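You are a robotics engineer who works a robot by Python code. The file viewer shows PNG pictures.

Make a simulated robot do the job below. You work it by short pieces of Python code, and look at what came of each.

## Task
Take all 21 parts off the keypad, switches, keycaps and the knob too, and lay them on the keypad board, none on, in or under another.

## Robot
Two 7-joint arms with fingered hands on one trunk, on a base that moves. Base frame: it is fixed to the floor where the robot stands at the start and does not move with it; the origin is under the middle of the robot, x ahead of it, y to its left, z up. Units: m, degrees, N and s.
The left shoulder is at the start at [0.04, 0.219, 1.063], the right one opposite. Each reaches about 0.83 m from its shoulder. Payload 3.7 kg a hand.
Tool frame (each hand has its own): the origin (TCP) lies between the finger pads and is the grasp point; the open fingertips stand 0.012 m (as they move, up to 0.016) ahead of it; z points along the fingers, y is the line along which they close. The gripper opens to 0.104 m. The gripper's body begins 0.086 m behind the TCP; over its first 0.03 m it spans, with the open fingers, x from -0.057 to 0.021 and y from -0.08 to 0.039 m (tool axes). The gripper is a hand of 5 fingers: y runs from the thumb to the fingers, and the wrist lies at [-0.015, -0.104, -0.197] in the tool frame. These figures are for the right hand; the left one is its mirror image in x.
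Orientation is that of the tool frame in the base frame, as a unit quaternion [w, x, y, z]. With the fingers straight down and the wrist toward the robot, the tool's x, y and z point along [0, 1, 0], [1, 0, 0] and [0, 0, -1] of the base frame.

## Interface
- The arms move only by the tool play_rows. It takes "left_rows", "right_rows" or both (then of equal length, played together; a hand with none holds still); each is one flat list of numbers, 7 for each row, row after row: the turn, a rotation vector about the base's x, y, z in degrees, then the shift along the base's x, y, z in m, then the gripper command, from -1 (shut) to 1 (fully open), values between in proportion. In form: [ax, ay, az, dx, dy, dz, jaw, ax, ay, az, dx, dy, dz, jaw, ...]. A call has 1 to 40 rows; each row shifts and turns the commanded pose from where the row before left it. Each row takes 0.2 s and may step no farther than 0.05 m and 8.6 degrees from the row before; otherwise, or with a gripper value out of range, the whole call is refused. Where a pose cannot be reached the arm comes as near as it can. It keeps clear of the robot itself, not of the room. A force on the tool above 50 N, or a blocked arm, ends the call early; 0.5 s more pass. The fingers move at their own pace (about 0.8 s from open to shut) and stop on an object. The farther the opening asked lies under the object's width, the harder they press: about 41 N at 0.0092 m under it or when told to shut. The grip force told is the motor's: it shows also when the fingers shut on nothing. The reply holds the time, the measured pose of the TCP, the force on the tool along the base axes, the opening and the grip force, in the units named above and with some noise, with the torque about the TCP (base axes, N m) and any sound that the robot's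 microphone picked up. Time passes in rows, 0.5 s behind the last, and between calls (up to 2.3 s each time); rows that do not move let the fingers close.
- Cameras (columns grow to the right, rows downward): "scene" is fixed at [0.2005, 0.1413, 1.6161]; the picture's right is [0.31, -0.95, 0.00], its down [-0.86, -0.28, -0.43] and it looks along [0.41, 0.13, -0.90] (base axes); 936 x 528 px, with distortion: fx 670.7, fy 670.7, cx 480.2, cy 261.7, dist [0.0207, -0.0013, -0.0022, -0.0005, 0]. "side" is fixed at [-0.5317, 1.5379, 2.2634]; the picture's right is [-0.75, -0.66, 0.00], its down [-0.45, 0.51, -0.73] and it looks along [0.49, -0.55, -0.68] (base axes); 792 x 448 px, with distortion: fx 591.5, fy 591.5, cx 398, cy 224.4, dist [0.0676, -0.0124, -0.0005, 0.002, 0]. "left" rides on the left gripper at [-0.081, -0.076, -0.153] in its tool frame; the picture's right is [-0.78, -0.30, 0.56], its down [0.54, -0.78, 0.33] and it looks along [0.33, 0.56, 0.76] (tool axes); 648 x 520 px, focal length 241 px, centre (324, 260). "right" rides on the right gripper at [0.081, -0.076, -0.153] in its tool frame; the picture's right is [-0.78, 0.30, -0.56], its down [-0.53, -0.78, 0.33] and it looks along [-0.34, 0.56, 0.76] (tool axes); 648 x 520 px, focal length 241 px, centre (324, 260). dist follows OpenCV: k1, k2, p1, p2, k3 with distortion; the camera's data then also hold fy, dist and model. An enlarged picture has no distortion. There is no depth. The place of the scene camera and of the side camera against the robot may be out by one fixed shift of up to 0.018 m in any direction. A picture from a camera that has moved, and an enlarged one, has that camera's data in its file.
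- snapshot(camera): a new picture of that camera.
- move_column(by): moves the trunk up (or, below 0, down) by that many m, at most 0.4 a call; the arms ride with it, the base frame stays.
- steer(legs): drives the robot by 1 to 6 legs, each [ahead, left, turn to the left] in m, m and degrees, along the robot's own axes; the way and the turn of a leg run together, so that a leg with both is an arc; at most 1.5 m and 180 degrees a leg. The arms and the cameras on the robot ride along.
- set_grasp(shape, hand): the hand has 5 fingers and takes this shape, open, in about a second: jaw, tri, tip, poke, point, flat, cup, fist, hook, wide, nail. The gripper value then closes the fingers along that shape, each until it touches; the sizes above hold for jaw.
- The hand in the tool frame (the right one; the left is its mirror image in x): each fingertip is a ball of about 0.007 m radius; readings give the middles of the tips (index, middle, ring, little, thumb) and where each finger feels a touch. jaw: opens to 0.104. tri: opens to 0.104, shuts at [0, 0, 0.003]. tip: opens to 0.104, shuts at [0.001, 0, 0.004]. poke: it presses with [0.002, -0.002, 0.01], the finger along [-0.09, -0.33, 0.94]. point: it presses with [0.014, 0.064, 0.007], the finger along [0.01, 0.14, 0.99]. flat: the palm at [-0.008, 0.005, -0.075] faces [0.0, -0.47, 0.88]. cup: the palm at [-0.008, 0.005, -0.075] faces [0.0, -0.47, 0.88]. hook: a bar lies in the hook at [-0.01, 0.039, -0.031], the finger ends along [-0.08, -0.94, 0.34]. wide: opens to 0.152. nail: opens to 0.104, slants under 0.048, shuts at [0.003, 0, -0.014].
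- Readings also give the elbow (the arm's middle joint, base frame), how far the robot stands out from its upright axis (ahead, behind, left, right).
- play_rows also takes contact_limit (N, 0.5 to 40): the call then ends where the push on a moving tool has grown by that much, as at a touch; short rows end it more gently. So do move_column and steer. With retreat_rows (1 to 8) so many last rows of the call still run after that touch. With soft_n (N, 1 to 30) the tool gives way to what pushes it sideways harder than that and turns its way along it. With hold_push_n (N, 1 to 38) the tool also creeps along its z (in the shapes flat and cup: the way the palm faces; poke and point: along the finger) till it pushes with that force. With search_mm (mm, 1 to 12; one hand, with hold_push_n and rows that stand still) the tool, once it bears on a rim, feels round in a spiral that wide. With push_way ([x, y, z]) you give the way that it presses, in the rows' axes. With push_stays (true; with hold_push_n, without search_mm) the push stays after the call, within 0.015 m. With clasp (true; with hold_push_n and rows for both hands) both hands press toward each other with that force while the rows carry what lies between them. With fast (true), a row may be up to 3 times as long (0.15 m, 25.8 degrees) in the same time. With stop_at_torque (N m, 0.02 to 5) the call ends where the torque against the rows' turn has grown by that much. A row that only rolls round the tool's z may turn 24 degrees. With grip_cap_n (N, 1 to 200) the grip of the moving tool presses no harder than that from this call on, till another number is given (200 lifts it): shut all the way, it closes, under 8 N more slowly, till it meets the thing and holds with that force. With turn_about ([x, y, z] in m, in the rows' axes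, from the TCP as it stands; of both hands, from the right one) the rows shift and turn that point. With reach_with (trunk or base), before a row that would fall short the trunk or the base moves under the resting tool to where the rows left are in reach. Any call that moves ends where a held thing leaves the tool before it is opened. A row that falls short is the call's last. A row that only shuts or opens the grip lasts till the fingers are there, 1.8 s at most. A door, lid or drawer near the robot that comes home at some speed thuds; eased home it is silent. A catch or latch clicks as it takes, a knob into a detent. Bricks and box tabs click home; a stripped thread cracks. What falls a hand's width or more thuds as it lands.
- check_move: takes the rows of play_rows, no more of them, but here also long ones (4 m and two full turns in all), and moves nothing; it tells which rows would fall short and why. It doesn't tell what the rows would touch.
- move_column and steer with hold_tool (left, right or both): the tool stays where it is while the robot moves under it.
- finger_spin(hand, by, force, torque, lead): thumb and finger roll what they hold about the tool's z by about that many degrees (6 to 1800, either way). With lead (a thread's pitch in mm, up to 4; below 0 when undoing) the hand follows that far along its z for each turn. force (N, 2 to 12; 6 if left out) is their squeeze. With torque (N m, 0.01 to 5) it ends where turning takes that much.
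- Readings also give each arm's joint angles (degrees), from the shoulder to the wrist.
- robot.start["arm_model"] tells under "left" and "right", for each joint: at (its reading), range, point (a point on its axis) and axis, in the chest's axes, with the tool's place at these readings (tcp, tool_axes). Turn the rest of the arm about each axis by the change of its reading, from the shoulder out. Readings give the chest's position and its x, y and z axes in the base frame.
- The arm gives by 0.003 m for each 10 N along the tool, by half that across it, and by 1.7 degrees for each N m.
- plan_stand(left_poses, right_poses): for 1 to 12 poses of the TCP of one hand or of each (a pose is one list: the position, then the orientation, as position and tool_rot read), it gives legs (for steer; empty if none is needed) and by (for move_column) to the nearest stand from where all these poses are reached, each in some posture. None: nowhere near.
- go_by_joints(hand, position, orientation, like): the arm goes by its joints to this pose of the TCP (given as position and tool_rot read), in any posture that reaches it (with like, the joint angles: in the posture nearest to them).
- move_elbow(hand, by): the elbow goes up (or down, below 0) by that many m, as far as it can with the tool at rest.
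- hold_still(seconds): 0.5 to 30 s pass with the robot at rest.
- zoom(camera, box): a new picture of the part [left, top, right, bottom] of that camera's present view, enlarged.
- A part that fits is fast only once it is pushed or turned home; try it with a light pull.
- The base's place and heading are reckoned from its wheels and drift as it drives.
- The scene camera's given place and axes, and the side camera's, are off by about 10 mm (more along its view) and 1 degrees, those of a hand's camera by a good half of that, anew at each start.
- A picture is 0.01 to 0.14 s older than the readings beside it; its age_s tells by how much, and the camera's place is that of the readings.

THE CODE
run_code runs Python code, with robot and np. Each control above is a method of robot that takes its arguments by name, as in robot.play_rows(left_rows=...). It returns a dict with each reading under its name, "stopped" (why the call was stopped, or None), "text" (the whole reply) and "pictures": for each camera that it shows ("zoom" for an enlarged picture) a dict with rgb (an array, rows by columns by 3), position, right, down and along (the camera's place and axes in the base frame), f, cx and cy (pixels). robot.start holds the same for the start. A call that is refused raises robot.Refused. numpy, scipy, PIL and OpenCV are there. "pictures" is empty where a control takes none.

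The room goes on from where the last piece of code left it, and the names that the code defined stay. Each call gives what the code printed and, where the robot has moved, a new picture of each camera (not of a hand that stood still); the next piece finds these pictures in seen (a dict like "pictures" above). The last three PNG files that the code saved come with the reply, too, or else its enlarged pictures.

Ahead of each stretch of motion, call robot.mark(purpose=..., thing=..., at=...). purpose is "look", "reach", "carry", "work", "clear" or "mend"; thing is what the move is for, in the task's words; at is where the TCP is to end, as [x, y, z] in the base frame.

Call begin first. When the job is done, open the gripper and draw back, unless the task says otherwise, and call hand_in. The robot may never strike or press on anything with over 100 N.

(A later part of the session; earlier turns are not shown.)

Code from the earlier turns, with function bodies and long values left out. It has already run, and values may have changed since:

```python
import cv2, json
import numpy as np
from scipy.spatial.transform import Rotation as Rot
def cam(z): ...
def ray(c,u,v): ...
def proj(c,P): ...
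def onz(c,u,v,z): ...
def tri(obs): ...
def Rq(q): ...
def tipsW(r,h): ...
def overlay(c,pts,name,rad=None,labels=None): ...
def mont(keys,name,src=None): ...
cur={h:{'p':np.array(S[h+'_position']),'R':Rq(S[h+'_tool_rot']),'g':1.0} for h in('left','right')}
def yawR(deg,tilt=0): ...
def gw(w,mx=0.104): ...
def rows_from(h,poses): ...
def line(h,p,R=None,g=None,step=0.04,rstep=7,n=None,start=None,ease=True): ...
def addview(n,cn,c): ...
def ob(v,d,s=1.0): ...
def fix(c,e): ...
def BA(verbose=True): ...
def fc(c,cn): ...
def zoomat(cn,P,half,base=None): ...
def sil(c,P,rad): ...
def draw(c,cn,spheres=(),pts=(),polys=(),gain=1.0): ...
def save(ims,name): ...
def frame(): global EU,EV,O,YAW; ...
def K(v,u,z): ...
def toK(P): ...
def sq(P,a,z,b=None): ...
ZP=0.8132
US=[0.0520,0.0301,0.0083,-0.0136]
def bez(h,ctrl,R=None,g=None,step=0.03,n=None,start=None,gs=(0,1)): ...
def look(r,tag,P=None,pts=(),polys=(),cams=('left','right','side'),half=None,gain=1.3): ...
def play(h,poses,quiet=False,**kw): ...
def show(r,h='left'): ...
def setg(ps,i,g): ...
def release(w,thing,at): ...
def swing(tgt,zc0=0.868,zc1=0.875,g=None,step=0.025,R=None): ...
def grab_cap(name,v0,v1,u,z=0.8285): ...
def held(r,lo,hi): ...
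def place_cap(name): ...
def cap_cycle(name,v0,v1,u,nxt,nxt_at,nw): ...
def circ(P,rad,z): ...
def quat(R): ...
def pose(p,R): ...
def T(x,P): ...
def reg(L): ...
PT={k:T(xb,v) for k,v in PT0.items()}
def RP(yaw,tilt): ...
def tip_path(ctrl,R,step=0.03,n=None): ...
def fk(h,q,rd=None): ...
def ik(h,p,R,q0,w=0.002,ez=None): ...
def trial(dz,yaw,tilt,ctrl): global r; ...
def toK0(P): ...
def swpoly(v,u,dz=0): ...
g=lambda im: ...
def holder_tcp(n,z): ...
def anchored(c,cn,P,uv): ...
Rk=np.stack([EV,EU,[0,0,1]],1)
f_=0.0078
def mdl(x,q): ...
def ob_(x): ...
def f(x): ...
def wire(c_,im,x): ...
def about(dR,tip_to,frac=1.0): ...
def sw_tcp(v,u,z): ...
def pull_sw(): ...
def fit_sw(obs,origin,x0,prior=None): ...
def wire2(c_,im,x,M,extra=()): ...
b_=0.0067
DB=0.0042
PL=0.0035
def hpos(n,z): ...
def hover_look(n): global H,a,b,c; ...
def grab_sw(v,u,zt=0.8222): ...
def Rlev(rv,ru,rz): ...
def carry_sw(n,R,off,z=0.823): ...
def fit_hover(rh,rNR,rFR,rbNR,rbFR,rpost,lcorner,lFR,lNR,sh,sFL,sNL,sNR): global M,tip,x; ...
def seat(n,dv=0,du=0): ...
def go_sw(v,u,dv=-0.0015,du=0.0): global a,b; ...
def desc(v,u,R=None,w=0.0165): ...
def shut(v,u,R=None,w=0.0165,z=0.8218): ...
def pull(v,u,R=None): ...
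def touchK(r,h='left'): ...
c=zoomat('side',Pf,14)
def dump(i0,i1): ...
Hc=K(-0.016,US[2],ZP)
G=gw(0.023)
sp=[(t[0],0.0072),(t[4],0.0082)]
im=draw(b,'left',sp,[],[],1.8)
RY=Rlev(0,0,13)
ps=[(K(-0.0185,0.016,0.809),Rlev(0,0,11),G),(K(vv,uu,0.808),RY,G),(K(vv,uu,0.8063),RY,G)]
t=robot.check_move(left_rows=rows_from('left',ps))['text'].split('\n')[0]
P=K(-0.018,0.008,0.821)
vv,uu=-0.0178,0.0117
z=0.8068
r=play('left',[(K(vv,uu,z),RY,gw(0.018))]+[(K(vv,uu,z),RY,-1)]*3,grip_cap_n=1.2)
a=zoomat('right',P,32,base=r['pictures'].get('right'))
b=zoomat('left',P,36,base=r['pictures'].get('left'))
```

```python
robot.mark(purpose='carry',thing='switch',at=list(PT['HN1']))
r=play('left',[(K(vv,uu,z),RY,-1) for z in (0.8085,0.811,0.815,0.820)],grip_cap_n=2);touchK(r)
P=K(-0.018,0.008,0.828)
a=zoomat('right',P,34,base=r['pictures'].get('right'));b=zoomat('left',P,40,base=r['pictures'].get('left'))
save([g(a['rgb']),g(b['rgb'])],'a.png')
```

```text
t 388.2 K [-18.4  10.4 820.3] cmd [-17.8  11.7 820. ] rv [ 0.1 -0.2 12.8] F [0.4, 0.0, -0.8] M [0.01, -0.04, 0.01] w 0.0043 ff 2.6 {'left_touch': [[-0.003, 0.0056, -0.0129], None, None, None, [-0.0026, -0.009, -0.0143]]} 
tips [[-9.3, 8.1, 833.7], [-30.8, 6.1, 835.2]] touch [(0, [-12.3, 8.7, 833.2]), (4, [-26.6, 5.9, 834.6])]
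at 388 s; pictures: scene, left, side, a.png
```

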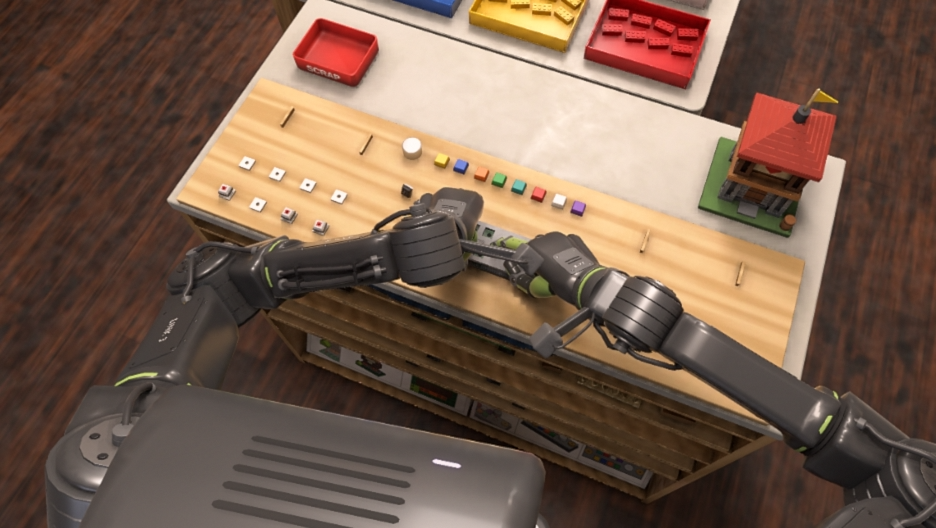

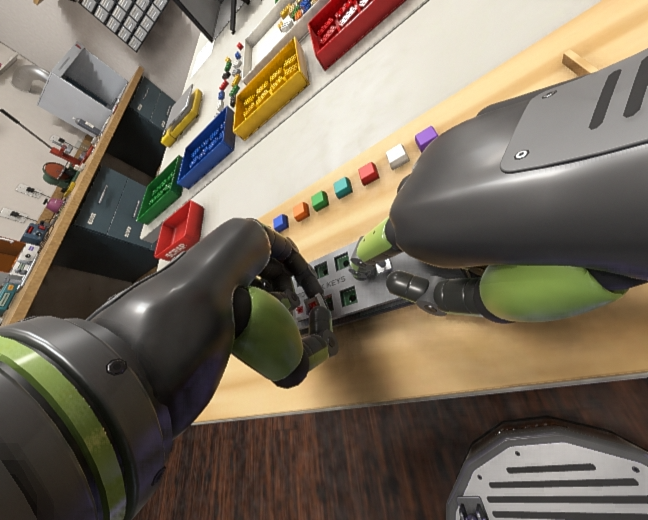

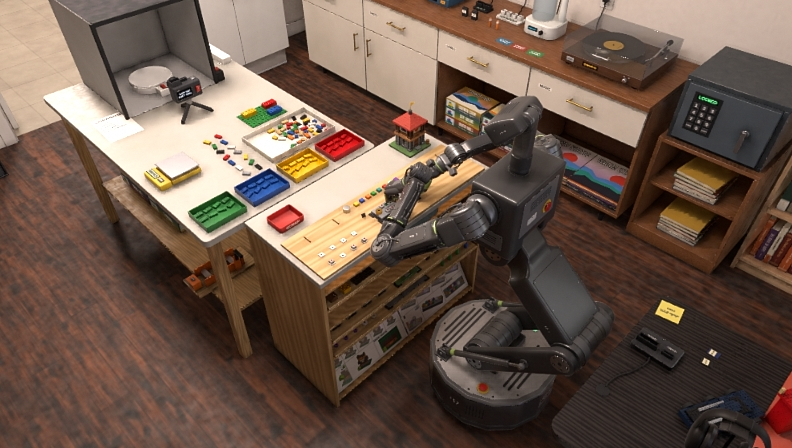

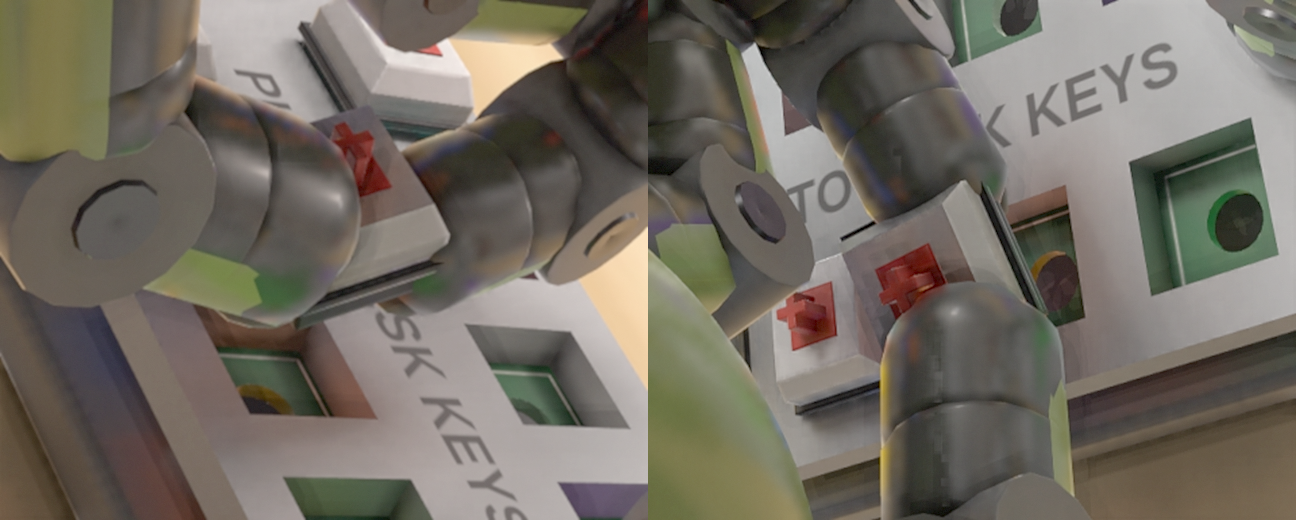

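```python
T_=0.0056;TZ=0.0058;SZ=0.0098
cr=anchored(a,'right',Hc+EV*0.007-EU*0.007,(378,418));cl=anchored(b,'left',Hc-EV*0.007-EU*0.007,(1084-648,317))
obs=[(cr,(T_,T_,TZ),(364,104),2),(cr,(T_,-T_,TZ),(434,204),2),(cr,(f_,-f_,0.0008),(436,259),3),(cr,(-f_,-f_,0),(298,327),4),(cr,(0,0,SZ),(350,138),3),
(cl,(T_,T_,TZ),(843-648,254),2),(cl,(T_,-T_,TZ),(941-648,197),2),(cl,(f_,-f_,0.0008),(984-648,183),2),(cl,(f_,f_,0.0008),(842-648,239),2),(cl,(0,0,SZ),(900-648,283),3)]
x,tip,M=fit_sw(obs,Hc,[0,0,0.018,0,0,0.2],prior=40)
ex=[sq(Hc,0.014,ZP)]
save([wire2(cr,a['rgb'],x,M,ex),wire2(cl,b['rgb'],x,M,ex)],'a.png')
print('post',toK(tip)*1000,'tcp',toK(np.array(r['left_position']))*1000)
print('hole by left cam',toK(onz(fc(b,'left'),1084-648,317,ZP))*1000+[7,7,0])
```

```text
centre [-7.0402 -4.5535 20.1128] rot [  4.3831 -16.9414   8.1909] post [-4.8481 -3.8144 12.7686] res [ 1.7  3.  -0.1  1.3  6.3  0.5 -0.5 -3.2  1.   0.1 -0.5  0.7  0.5  3.  -3.3 -6.7 -0.1  1.  -2.2  2.4]
post [-20.8481   4.4856 825.9686] tcp [-18.3648  10.4337 820.3   ]
hole by left cam [-14.0938  12.2724 813.2   ]
at 388 s; pictures: a.png
```

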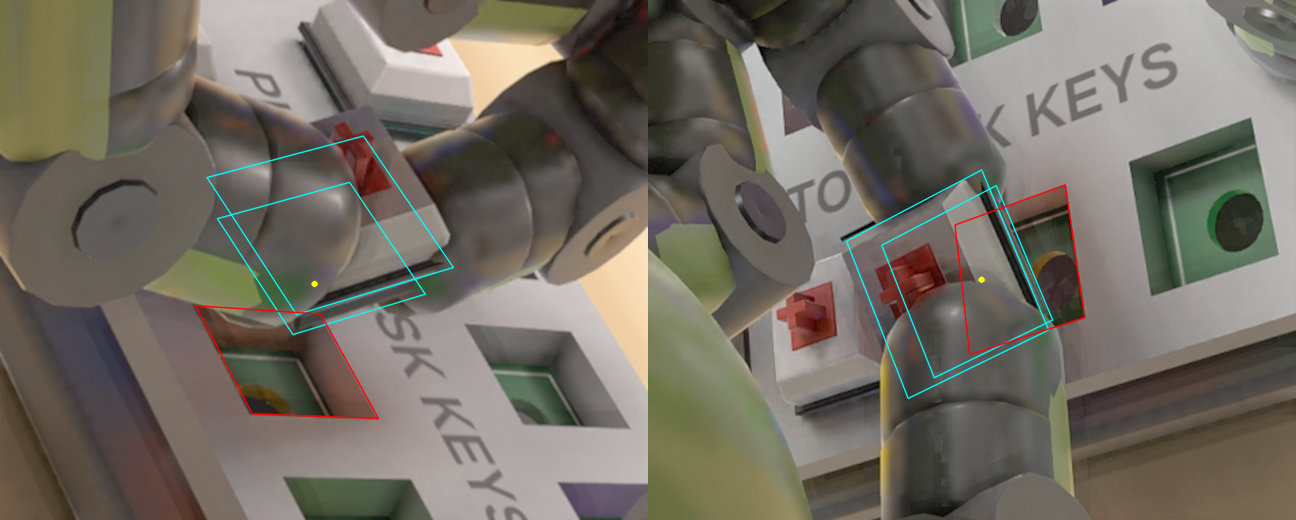

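```python
Rc=cur['left']['R']
dR=Rot.from_rotvec(Rk@np.radians([-4,6,-9]))
Rn=dR*Rc
off=dR.apply(Rk@np.array([0.0001,-0.0020,0.0057]))
H=PT['HF1']
tg=H+[0,0,0.007]-off+EU*0.001+EV*0.0005
robot.mark(purpose='carry',thing='switch',at=list(tg-[0,0,0.007]))
ps=bez('left',[K(-0.018,0.012,0.85),K(-0.01,0.12,0.848),tg+[0,0,0.04],tg],R=Rn,n=12)
print(np.round([toK(p[0])*1000 for p in ps],0).tolist())
t=robot.check_move(left_rows=rows_from('left',ps))['text'].split('\n')[0];assert 'every row' in t,t
r=play('left',ps);touchK(r)
hover_look('HF1')
```

```text
[[-17.0, 22.0, 832.0], [-16.0, 43.0, 838.0], [-14.0, 69.0, 841.0], [-12.0, 99.0, 842.0], [-10.0, 131.0, 842.0], [-8.0, 164.0, 840.0], [-6.0, 197.0, 837.0], [-4.0, 229.0, 833.0], [-3.0, 258.0, 828.0], [-1.0, 284.0, 821.0], [-0.0, 304.0, 811.0], [0.0, 313.0, 798.0]]
t 391.9 K [  0.1 312.8 799.5] cmd [  0.2 312.6 798.2] rv [-2.6  6.3  4. ] F [0.1, -0.4, -0.4] M [0.01, 0.0, 0.0] w 0.0043 ff 1.4 {'left_touch': [[-0.0032, 0.005, -0.013], None, None, None, [-0.0028, -0.009, -0.0145]]} 
tips [[10.1, 309.8, 812.1], [-11.2, 311.3, 815.9]] touch [(0, [6.6, 310.7, 812.0]), (4, [-7.1, 310.2, 815.0])]
at 392 s; pictures: scene, left, side, a.png, b.png
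```

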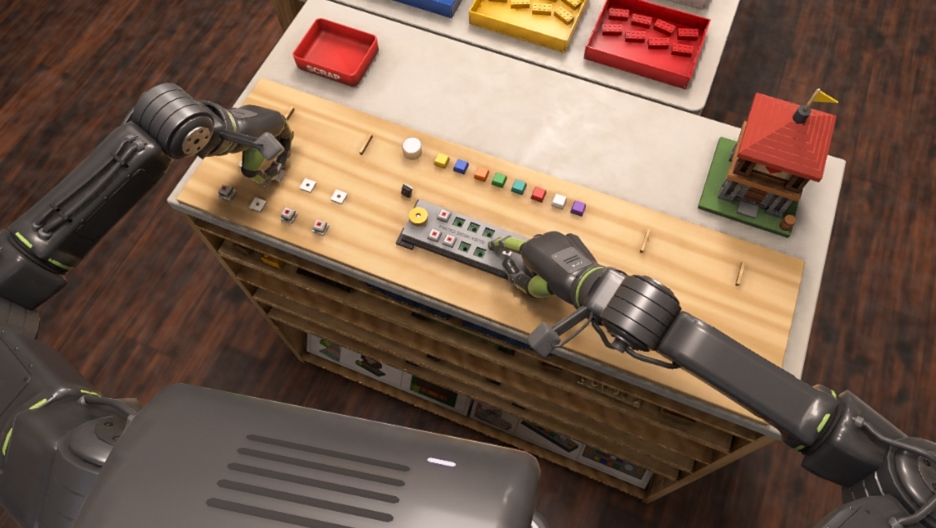

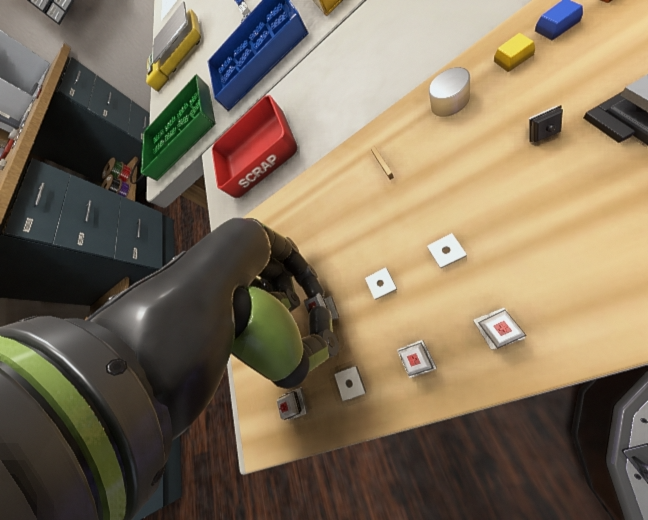

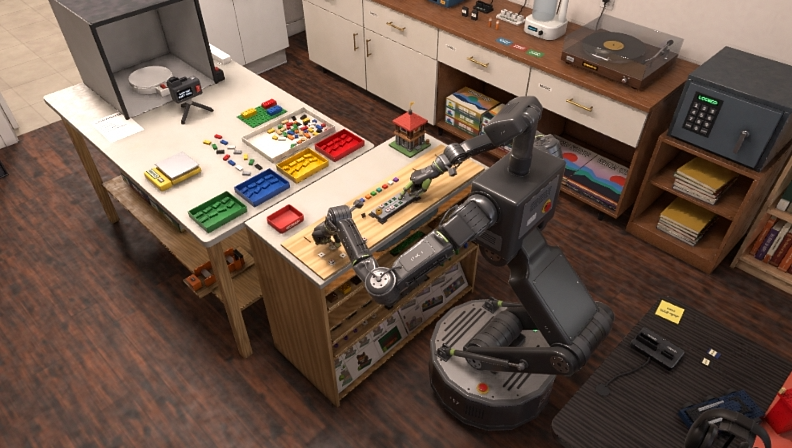

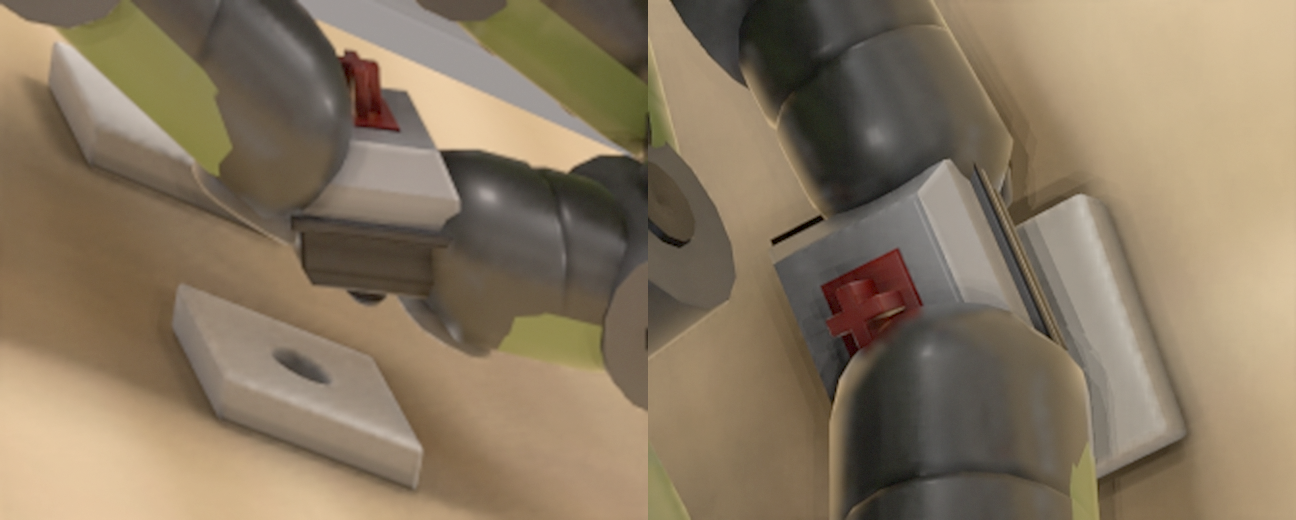

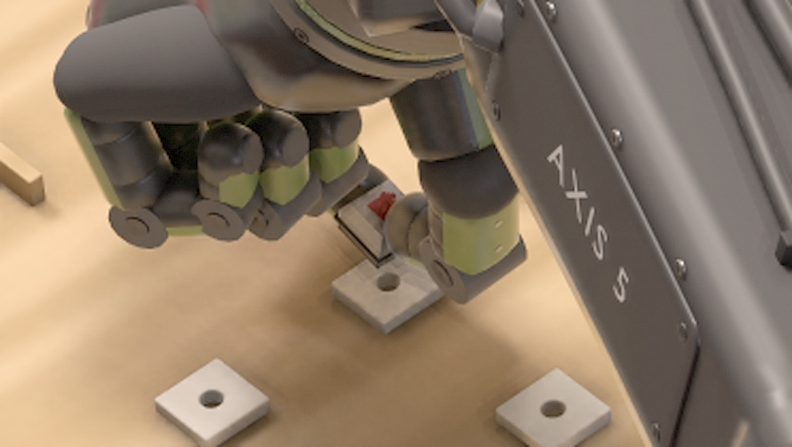

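```python
cr=anchored(a,'right',H,(302,366));cl=anchored(b,'left',H-EV*0.009-EU*0.009,(1183-648,428));cd=anchored(c,'side',H,(388,282))
obs=[(cr,(-f_,-f_,0),(292,228),2),(cr,(f_,-f_,0),(448,247),2),(cr,(-b_,-b_,-DB),(308,283),3),(cr,(b_,-b_,-DB),(434,293),3),(cr,(0,0,-DB-PL),(368,299),1.5),(cr,(T_,-T_,TZ),(440,151),3),(cr,(T_,T_,TZ),(406,92),3),
(cl,(f_,-f_,0.0008),(975-648,165),3),(cl,(f_,f_,0.0008),(772-648,242),3),(cl,(T_,-T_,TZ),(914-648,187),3),(cl,(T_,T_,TZ),(775-648,262),3),(cl,(0,0,SZ),(858-648,310),4),
(cd,(f_,f_,0.0005),(334,222),1.5),(cd,(-f_,f_,0.0005),(378,261),1.5),(cd,(0,0,SZ),(384,200),2)]
x,tip,M=fit_sw(obs,H,[0,0,0.015,0,0,0],prior=25)
ex=[sq(H,0.018,0.797),np.array([H,H+[0,0,0.01]])]
save([wire2(cr,a['rgb'],x,M,ex),wire2(cl,b['rgb'],x,M,ex)],'a.png')
im=wire2(cd,c['rgb'],x,M,ex)[170:340,300:500];save([cv2.resize(im,None,fx=2,fy=2,interpolation=cv2.INTER_CUBIC)],'b.png')
print('tcp - post',(toK(np.array(r['left_position']))-toK(tip))*1000)
```

```text
centre [ 2.0199 -1.1591 15.0359] rot [  0.1945 -14.8389   0.4379] post [ 3.9917 -1.1256  7.5928] res [  0.4   0.1  11.8  -0.6  -0.7  -1.1   8.    0.3  -2.   -1.3  -1.1   1.   -1.3   1.4  -3.  -10.1   0.7  -0.9   2.   -0.1   1.2   0.4  -0.1   1.   -2.4  -1.5
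  -0.9   3.7   0.1   0.6]
tcp - post [-4.0696  3.9268 -5.0948]
at 392 s; pictures: a.png, b.png
```

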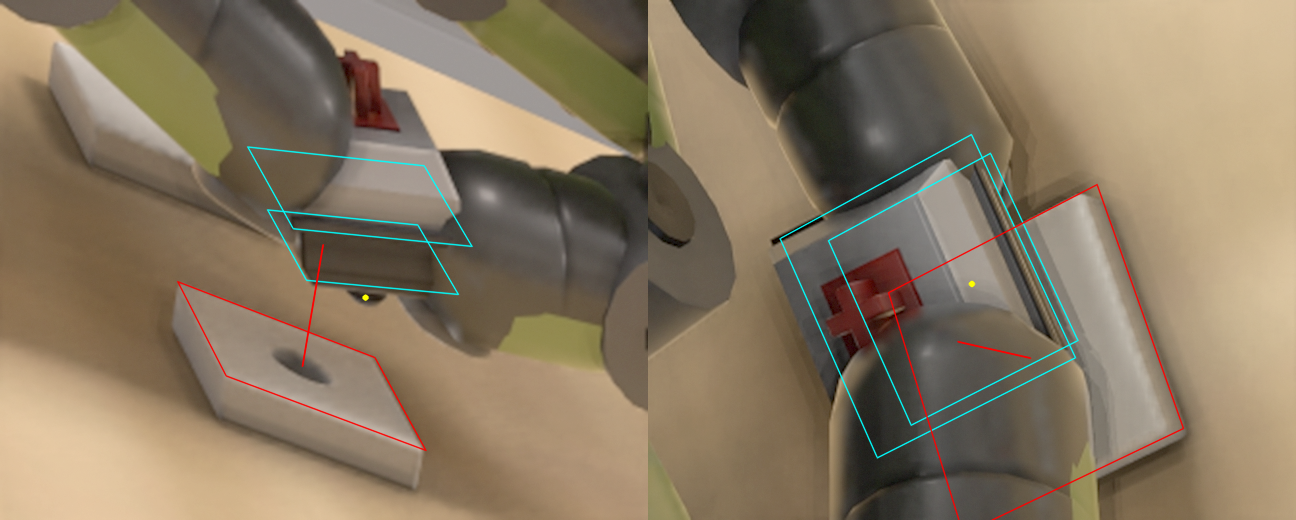

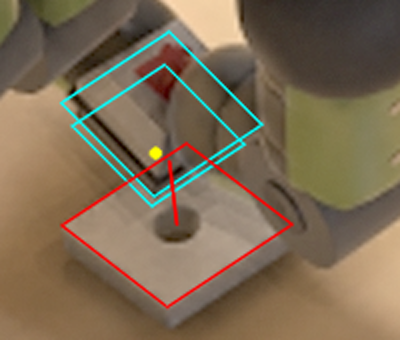

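```python
p=cur['left']['p'].copy();Rc=cur['left']['R']
m=np.array(r['left_position'])
o=tip-m
dR=Rot.from_rotvec(Rk@np.radians([0,4,0]))
base=p-(EV*0.0040-EU*0.0011)+(o-dR.apply(o))
ps=[(base-[0,0,0.002],Rot.from_rotvec(Rk@np.radians([0,2.5,0]))*Rc,-1)]+[(base-[0,0,dz],dR*Rc,-1) for dz in (0.0045,0.007,0.009,0.0105)]
r=play('left',ps,contact_limit=2);touchK(r)
hover_look('HF1')
```

```text
t 393.6 K [ -4.6 313.  791.4] cmd [ -4.1 313.7 791.4] rv [-2.6 10.   4.1] F [0.9, -0.3, 1.1] M [-0.01, -0.01, -0.02] w 0.005 ff 1.7 {'left_touch': [[-0.0051, 0.0099, -0.0061], None, None, None, None]} STOP stopped in row 5 (left hand): the force on the tool changed by as much as was asked; the commanded pose now lies on the row's line, as far along as the tool got
tips [[7.1, 309.6, 802.8], [-14.7, 311.6, 808.5]] touch [(0, [6.6, 308.9, 796.0])]
at 394 s; pictures: scene, left, side, a.png, b.png
```

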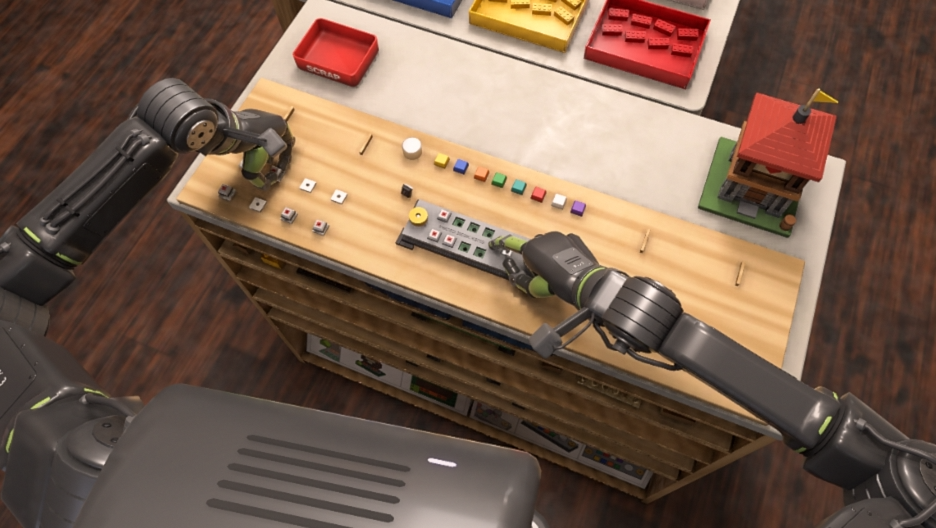

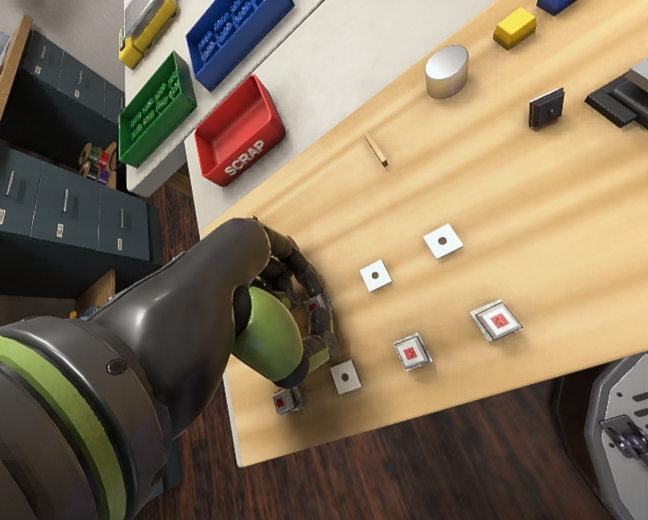

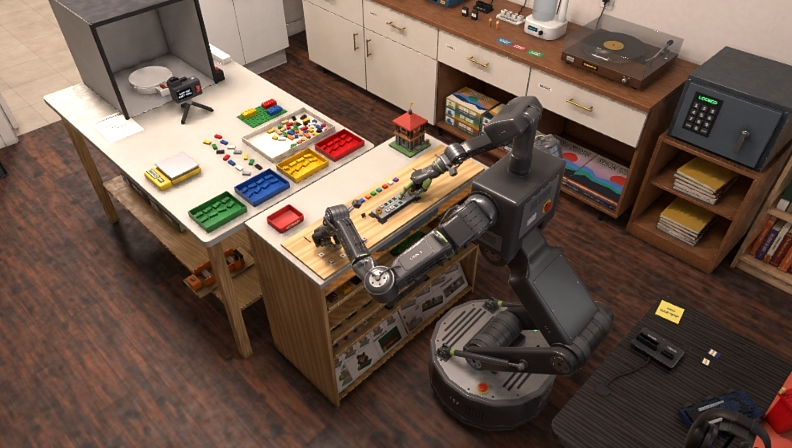

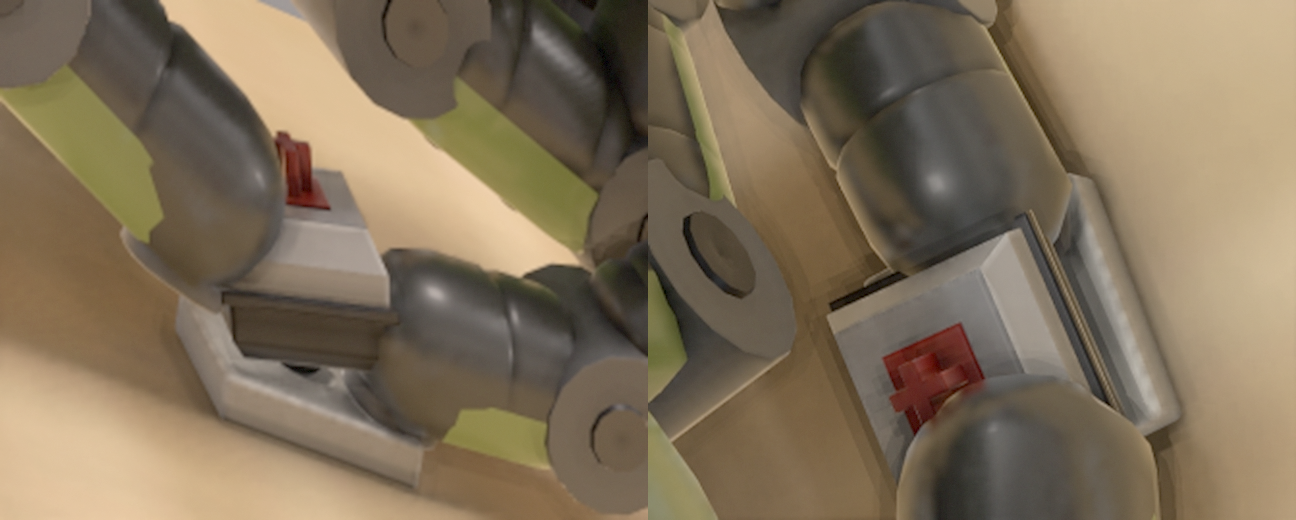

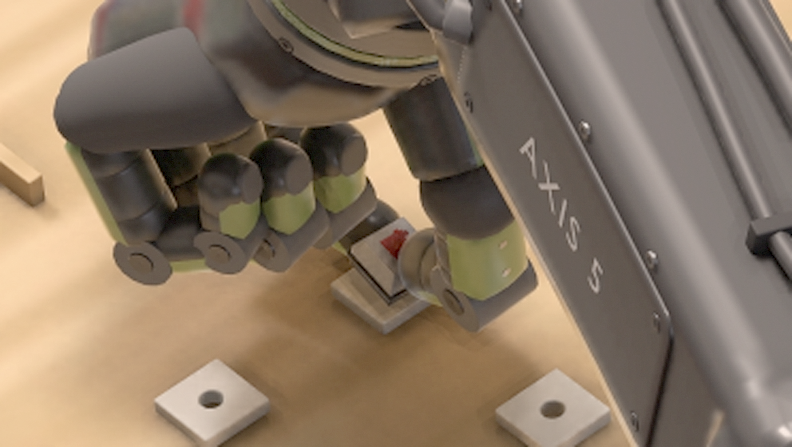

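```python
robot.mark(purpose='clear',thing='switch',at=list(cur['left']['p']))
G=gw(0.021)
p=cur['left']['p'].copy();Rc=cur['left']['R']
r=play('left',[(p,Rc,G),(p,Rc,G)]);touchK(r)
hover_look('HF1')
```

```text
t 395.1 K [ -4.1 313.6 791. ] cmd [ -4.1 313.7 791.4] rv [-2.6 10.2  4.1] F [0.5, 0.5, -0.1] M [-0.03, -0.02, 0.02] w 0.0212 ff 0.0 {} 
tips [[16.2, 313.0, 801.4], [-19.6, 310.9, 808.2]] touch []
at 395 s; pictures: scene, left, side, a.png, b.png
```

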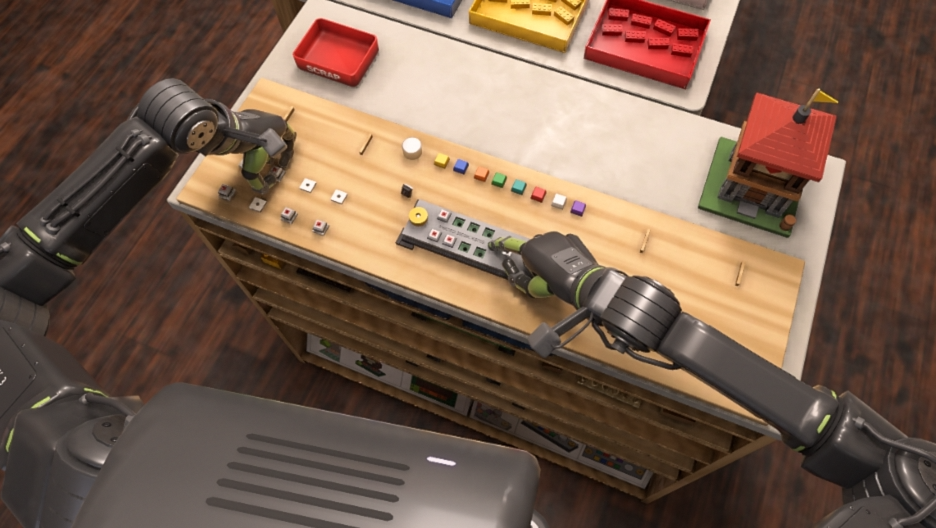

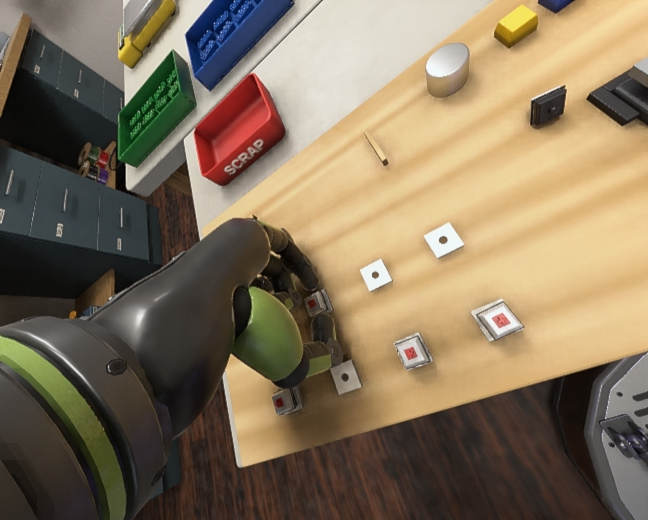

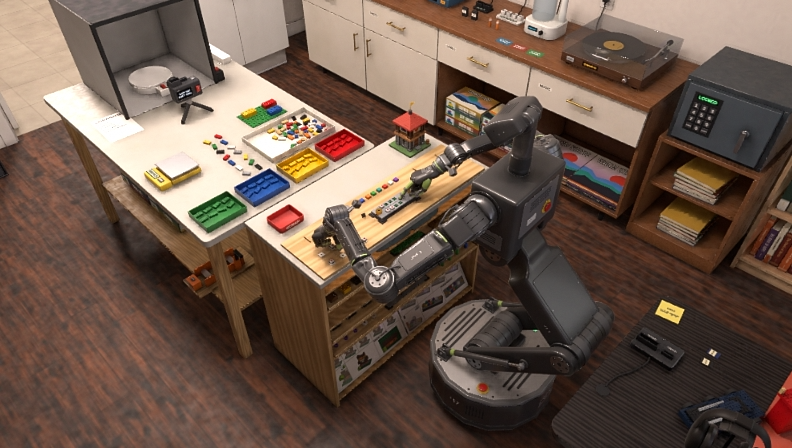

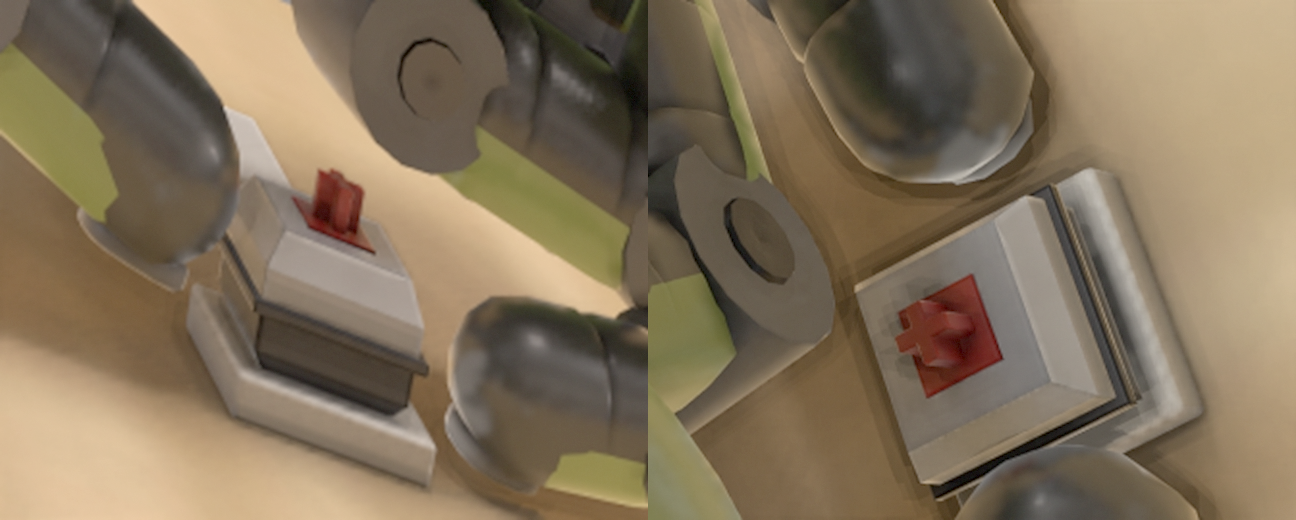

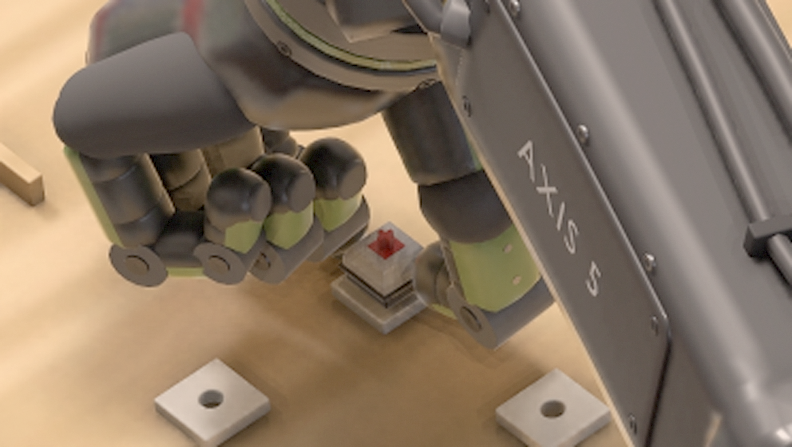

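```python
RY=Rlev(0,0,-7)
def go_nail(v,u,R,w=0.016,z=0.8135):
    global a,b
    tg=K(v,u,z);p=cur['left']['p'];G0=cur['left']['g']
    robot.mark(purpose='reach',thing='switch',at=list(K(v,u,0.804)))
    ps=[(p+[0,0,0.007],cur['left']['R'],G0)]
    ps+=bez('left',[[p[0],p[1],0.862],[tg[0],tg[1],0.885],tg],R=R,step=0.03,start=ps[0])
    ps=setg(ps,len(ps)//2,gw(w))
    t=robot.check_move(left_rows=rows_from('left',ps+[(tg-[0,0,0.01],R,ps[-1][2])]))['text'].split('\n')[0]
    assert 'every row' in t,t
    print(np.round([toK(q[0])*1000 for q in ps],0).tolist())
    r=play('left',ps);touchK(r);show(r,'right')
    P=K(v,u-0.003,0.82)
    a=zoomat('right',P,36);b=zoomat('left',P,36)
    save([g(a['rgb']),g(b['rgb'])],'a.png')
    return r
r=go_nail(-0.0135,0.0370,RY,z=0.815)
```

```text
[[-4.0, 314.0, 798.0], [-4.0, 307.0, 815.0], [-5.0, 288.0, 830.0], [-6.0, 261.0, 841.0], [-7.0, 229.0, 849.0], [-8.0, 195.0, 855.0], [-9.0, 159.0, 858.0], [-11.0, 124.0, 857.0], [-12.0, 91.0, 853.0], [-13.0, 63.0, 845.0], [-13.0, 43.0, 832.0], [-13.0, 37.0, 815.0]]
t 398.6 K [-13.4  36.  815.3] cmd [-13.5  37.  815. ] rv [-0.2 -0.3 -7.1] F [0.0, 1.5, 1.2] M [-0.02, -0.01, -0.02] w 0.0166 ff 0.0 {} 
tips [[1.3, 31.6, 829.0], [-30.1, 35.8, 829.8]] touch []
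t 398.6 K [-29.7 -83.4 799.9] cmd [-30.7 -79.6 798.9] rv [15.2 -7.9 49.8] F [-6.2, -12.3, 19.8] M [1.5, -0.9, -0.17] w 0.0 ff 0.1 {}
at 401 s; pictures: scene, right, left, side, a.png
```

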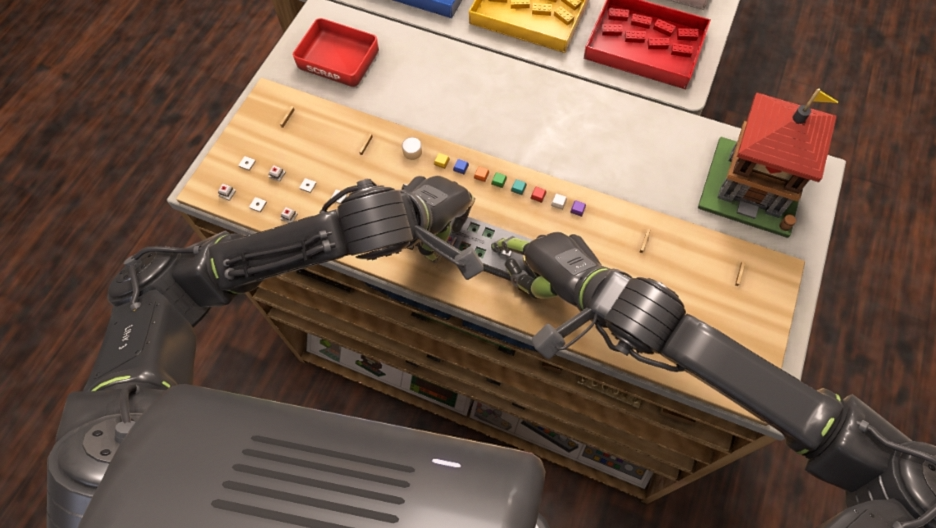

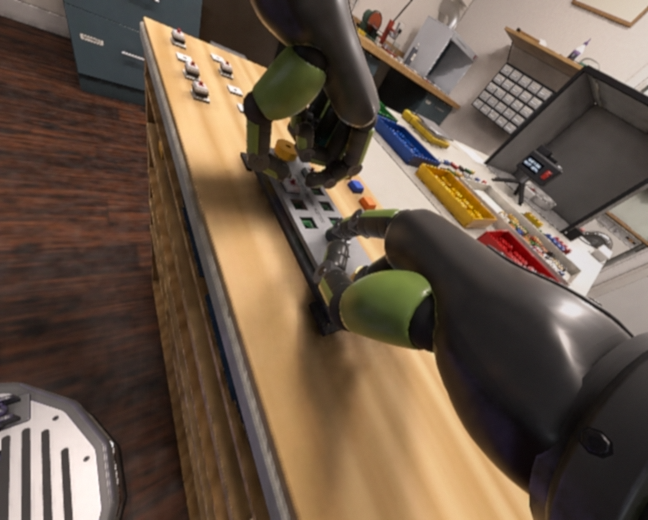

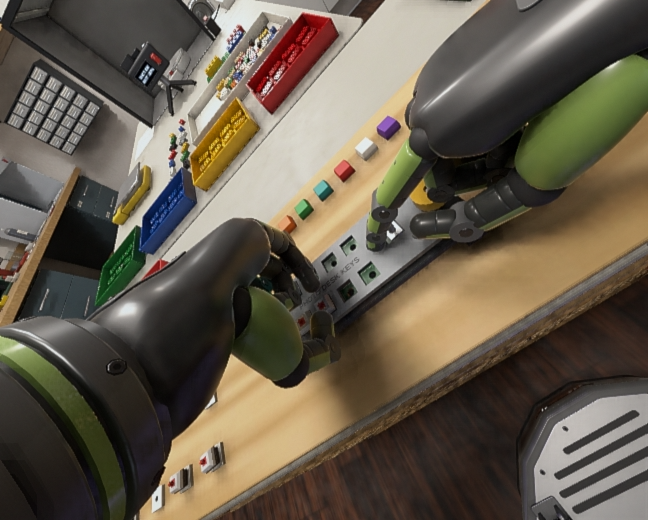

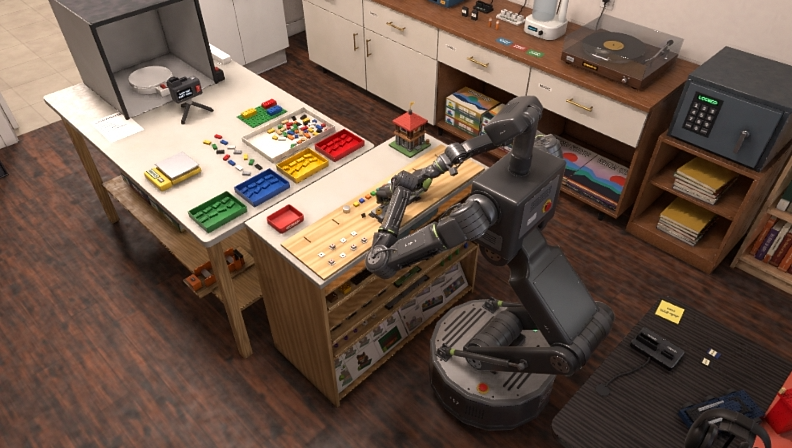

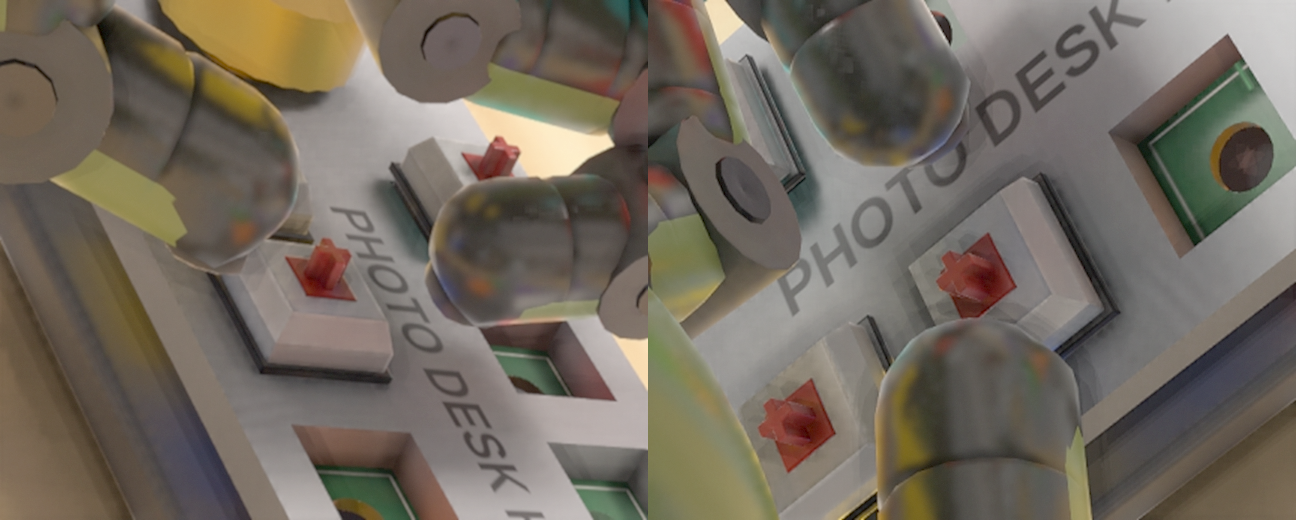

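```python
cl0=fc(b,'left')
for nm,uv,z in [('flFR',(1044,174),ZP+0.0008),('flNR',(1118,308),ZP+0.0008),('topFR',(996,200),ZP+0.0058),('topNR',(1052,292),ZP+0.0058),('topFL',(908,263),ZP+0.0058),('holeFL',(1109,132),ZP),('holeNL',(1181,257),ZP)]: print(nm,toK(onz(cl0,uv[0]-648,uv[1],z))*1000)
a1=zoomat('right',K(-0.016,US[1]-0.008,0.815),16);a2=zoomat('left',K(0.016,US[0]-0.005,0.815),22)
save([g(a1['rgb']),g(a2['rgb'])],'a.png')
a3=zoomat('left',K(0.0,-0.03,0.815),60)
save([g(a3['rgb'])],'b.png')
```

```text
flFR [ -7.0653  27.0604 814.    ]
flNR [-22.1016  26.7681 814.    ]
topFR [ -9.0803  30.2084 819.    ]
topNR [-19.679   29.4086 819.    ]
topFL [ -8.2844  40.6193 819.    ]
holeFL [ -7.5077  19.9759 813.2   ]
holeNL [-21.6145  19.7934 813.2   ]
at 409 s; pictures: a.png, b.png
```

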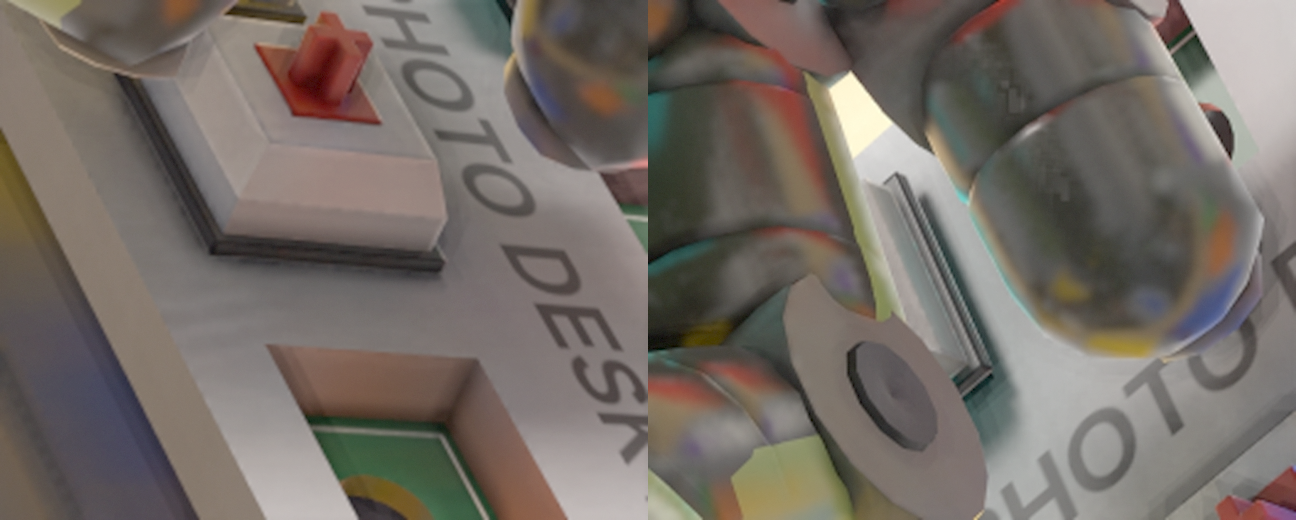

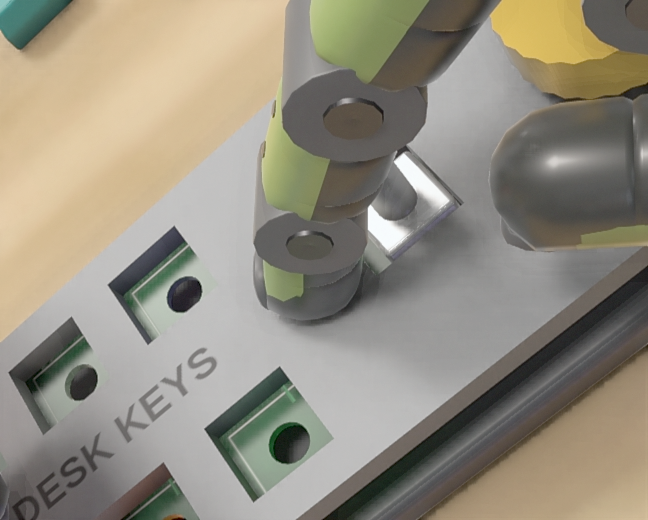

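```python
vv,uu=-0.0125,0.0382
G=gw(0.016)
r=play('left',[(K(vv,uu,z),RY,G) for z in (0.811,0.808,0.806,0.8045,0.803)],contact_limit=5);touchK(r)
if r['left_position'][2]<0.8062:
    z=0.802
    r=play('left',[(K(vv,uu,z),RY,G)]+[(K(vv,uu,z),RY,-1)]*4,grip_cap_n=8);touchK(r)
P=K(-0.014,0.034,0.82)
a=zoomat('right',P,32,base=r['pictures'].get('right'));b=zoomat('left',P,36,base=r['pictures'].get('left'))
save([g(a['rgb']),g(b['rgb'])],'a.png')
```

```text
t 413.1 K [-11.   38.5 804.7] cmd [-12.5  38.2 803. ] rv [-0.1 -0.4 -7.1] F [-0.5, 2.1, 5.8] M [-0.06, -0.09, 0.05] w 0.0167 ff 0.0 {} 
tips [[3.7, 34.1, 818.4], [-27.7, 38.3, 819.2]] touch []
t 414.9 K [-11.9  37.7 804.3] cmd [-12.5  38.2 802. ] rv [-0.1 -0.4 -7.1] F [1.6, 1.4, 5.5] M [-0.05, 0.03, 0.05] w 0.0059 ff 5.1 {'left_touch': [[-0.0054, 0.0054, -0.0146], None, None, None, [-0.0026, -0.0067, -0.0153]], 'heard': 'pop'} 
tips [[-6.3, 33.1, 819.6], [-22.2, 35.7, 820.5]] touch [(0, [-7.3, 31.7, 818.9]), (4, [-19.0, 36.0, 819.6])]
at 417 s; pictures: scene, left, side, a.png
```

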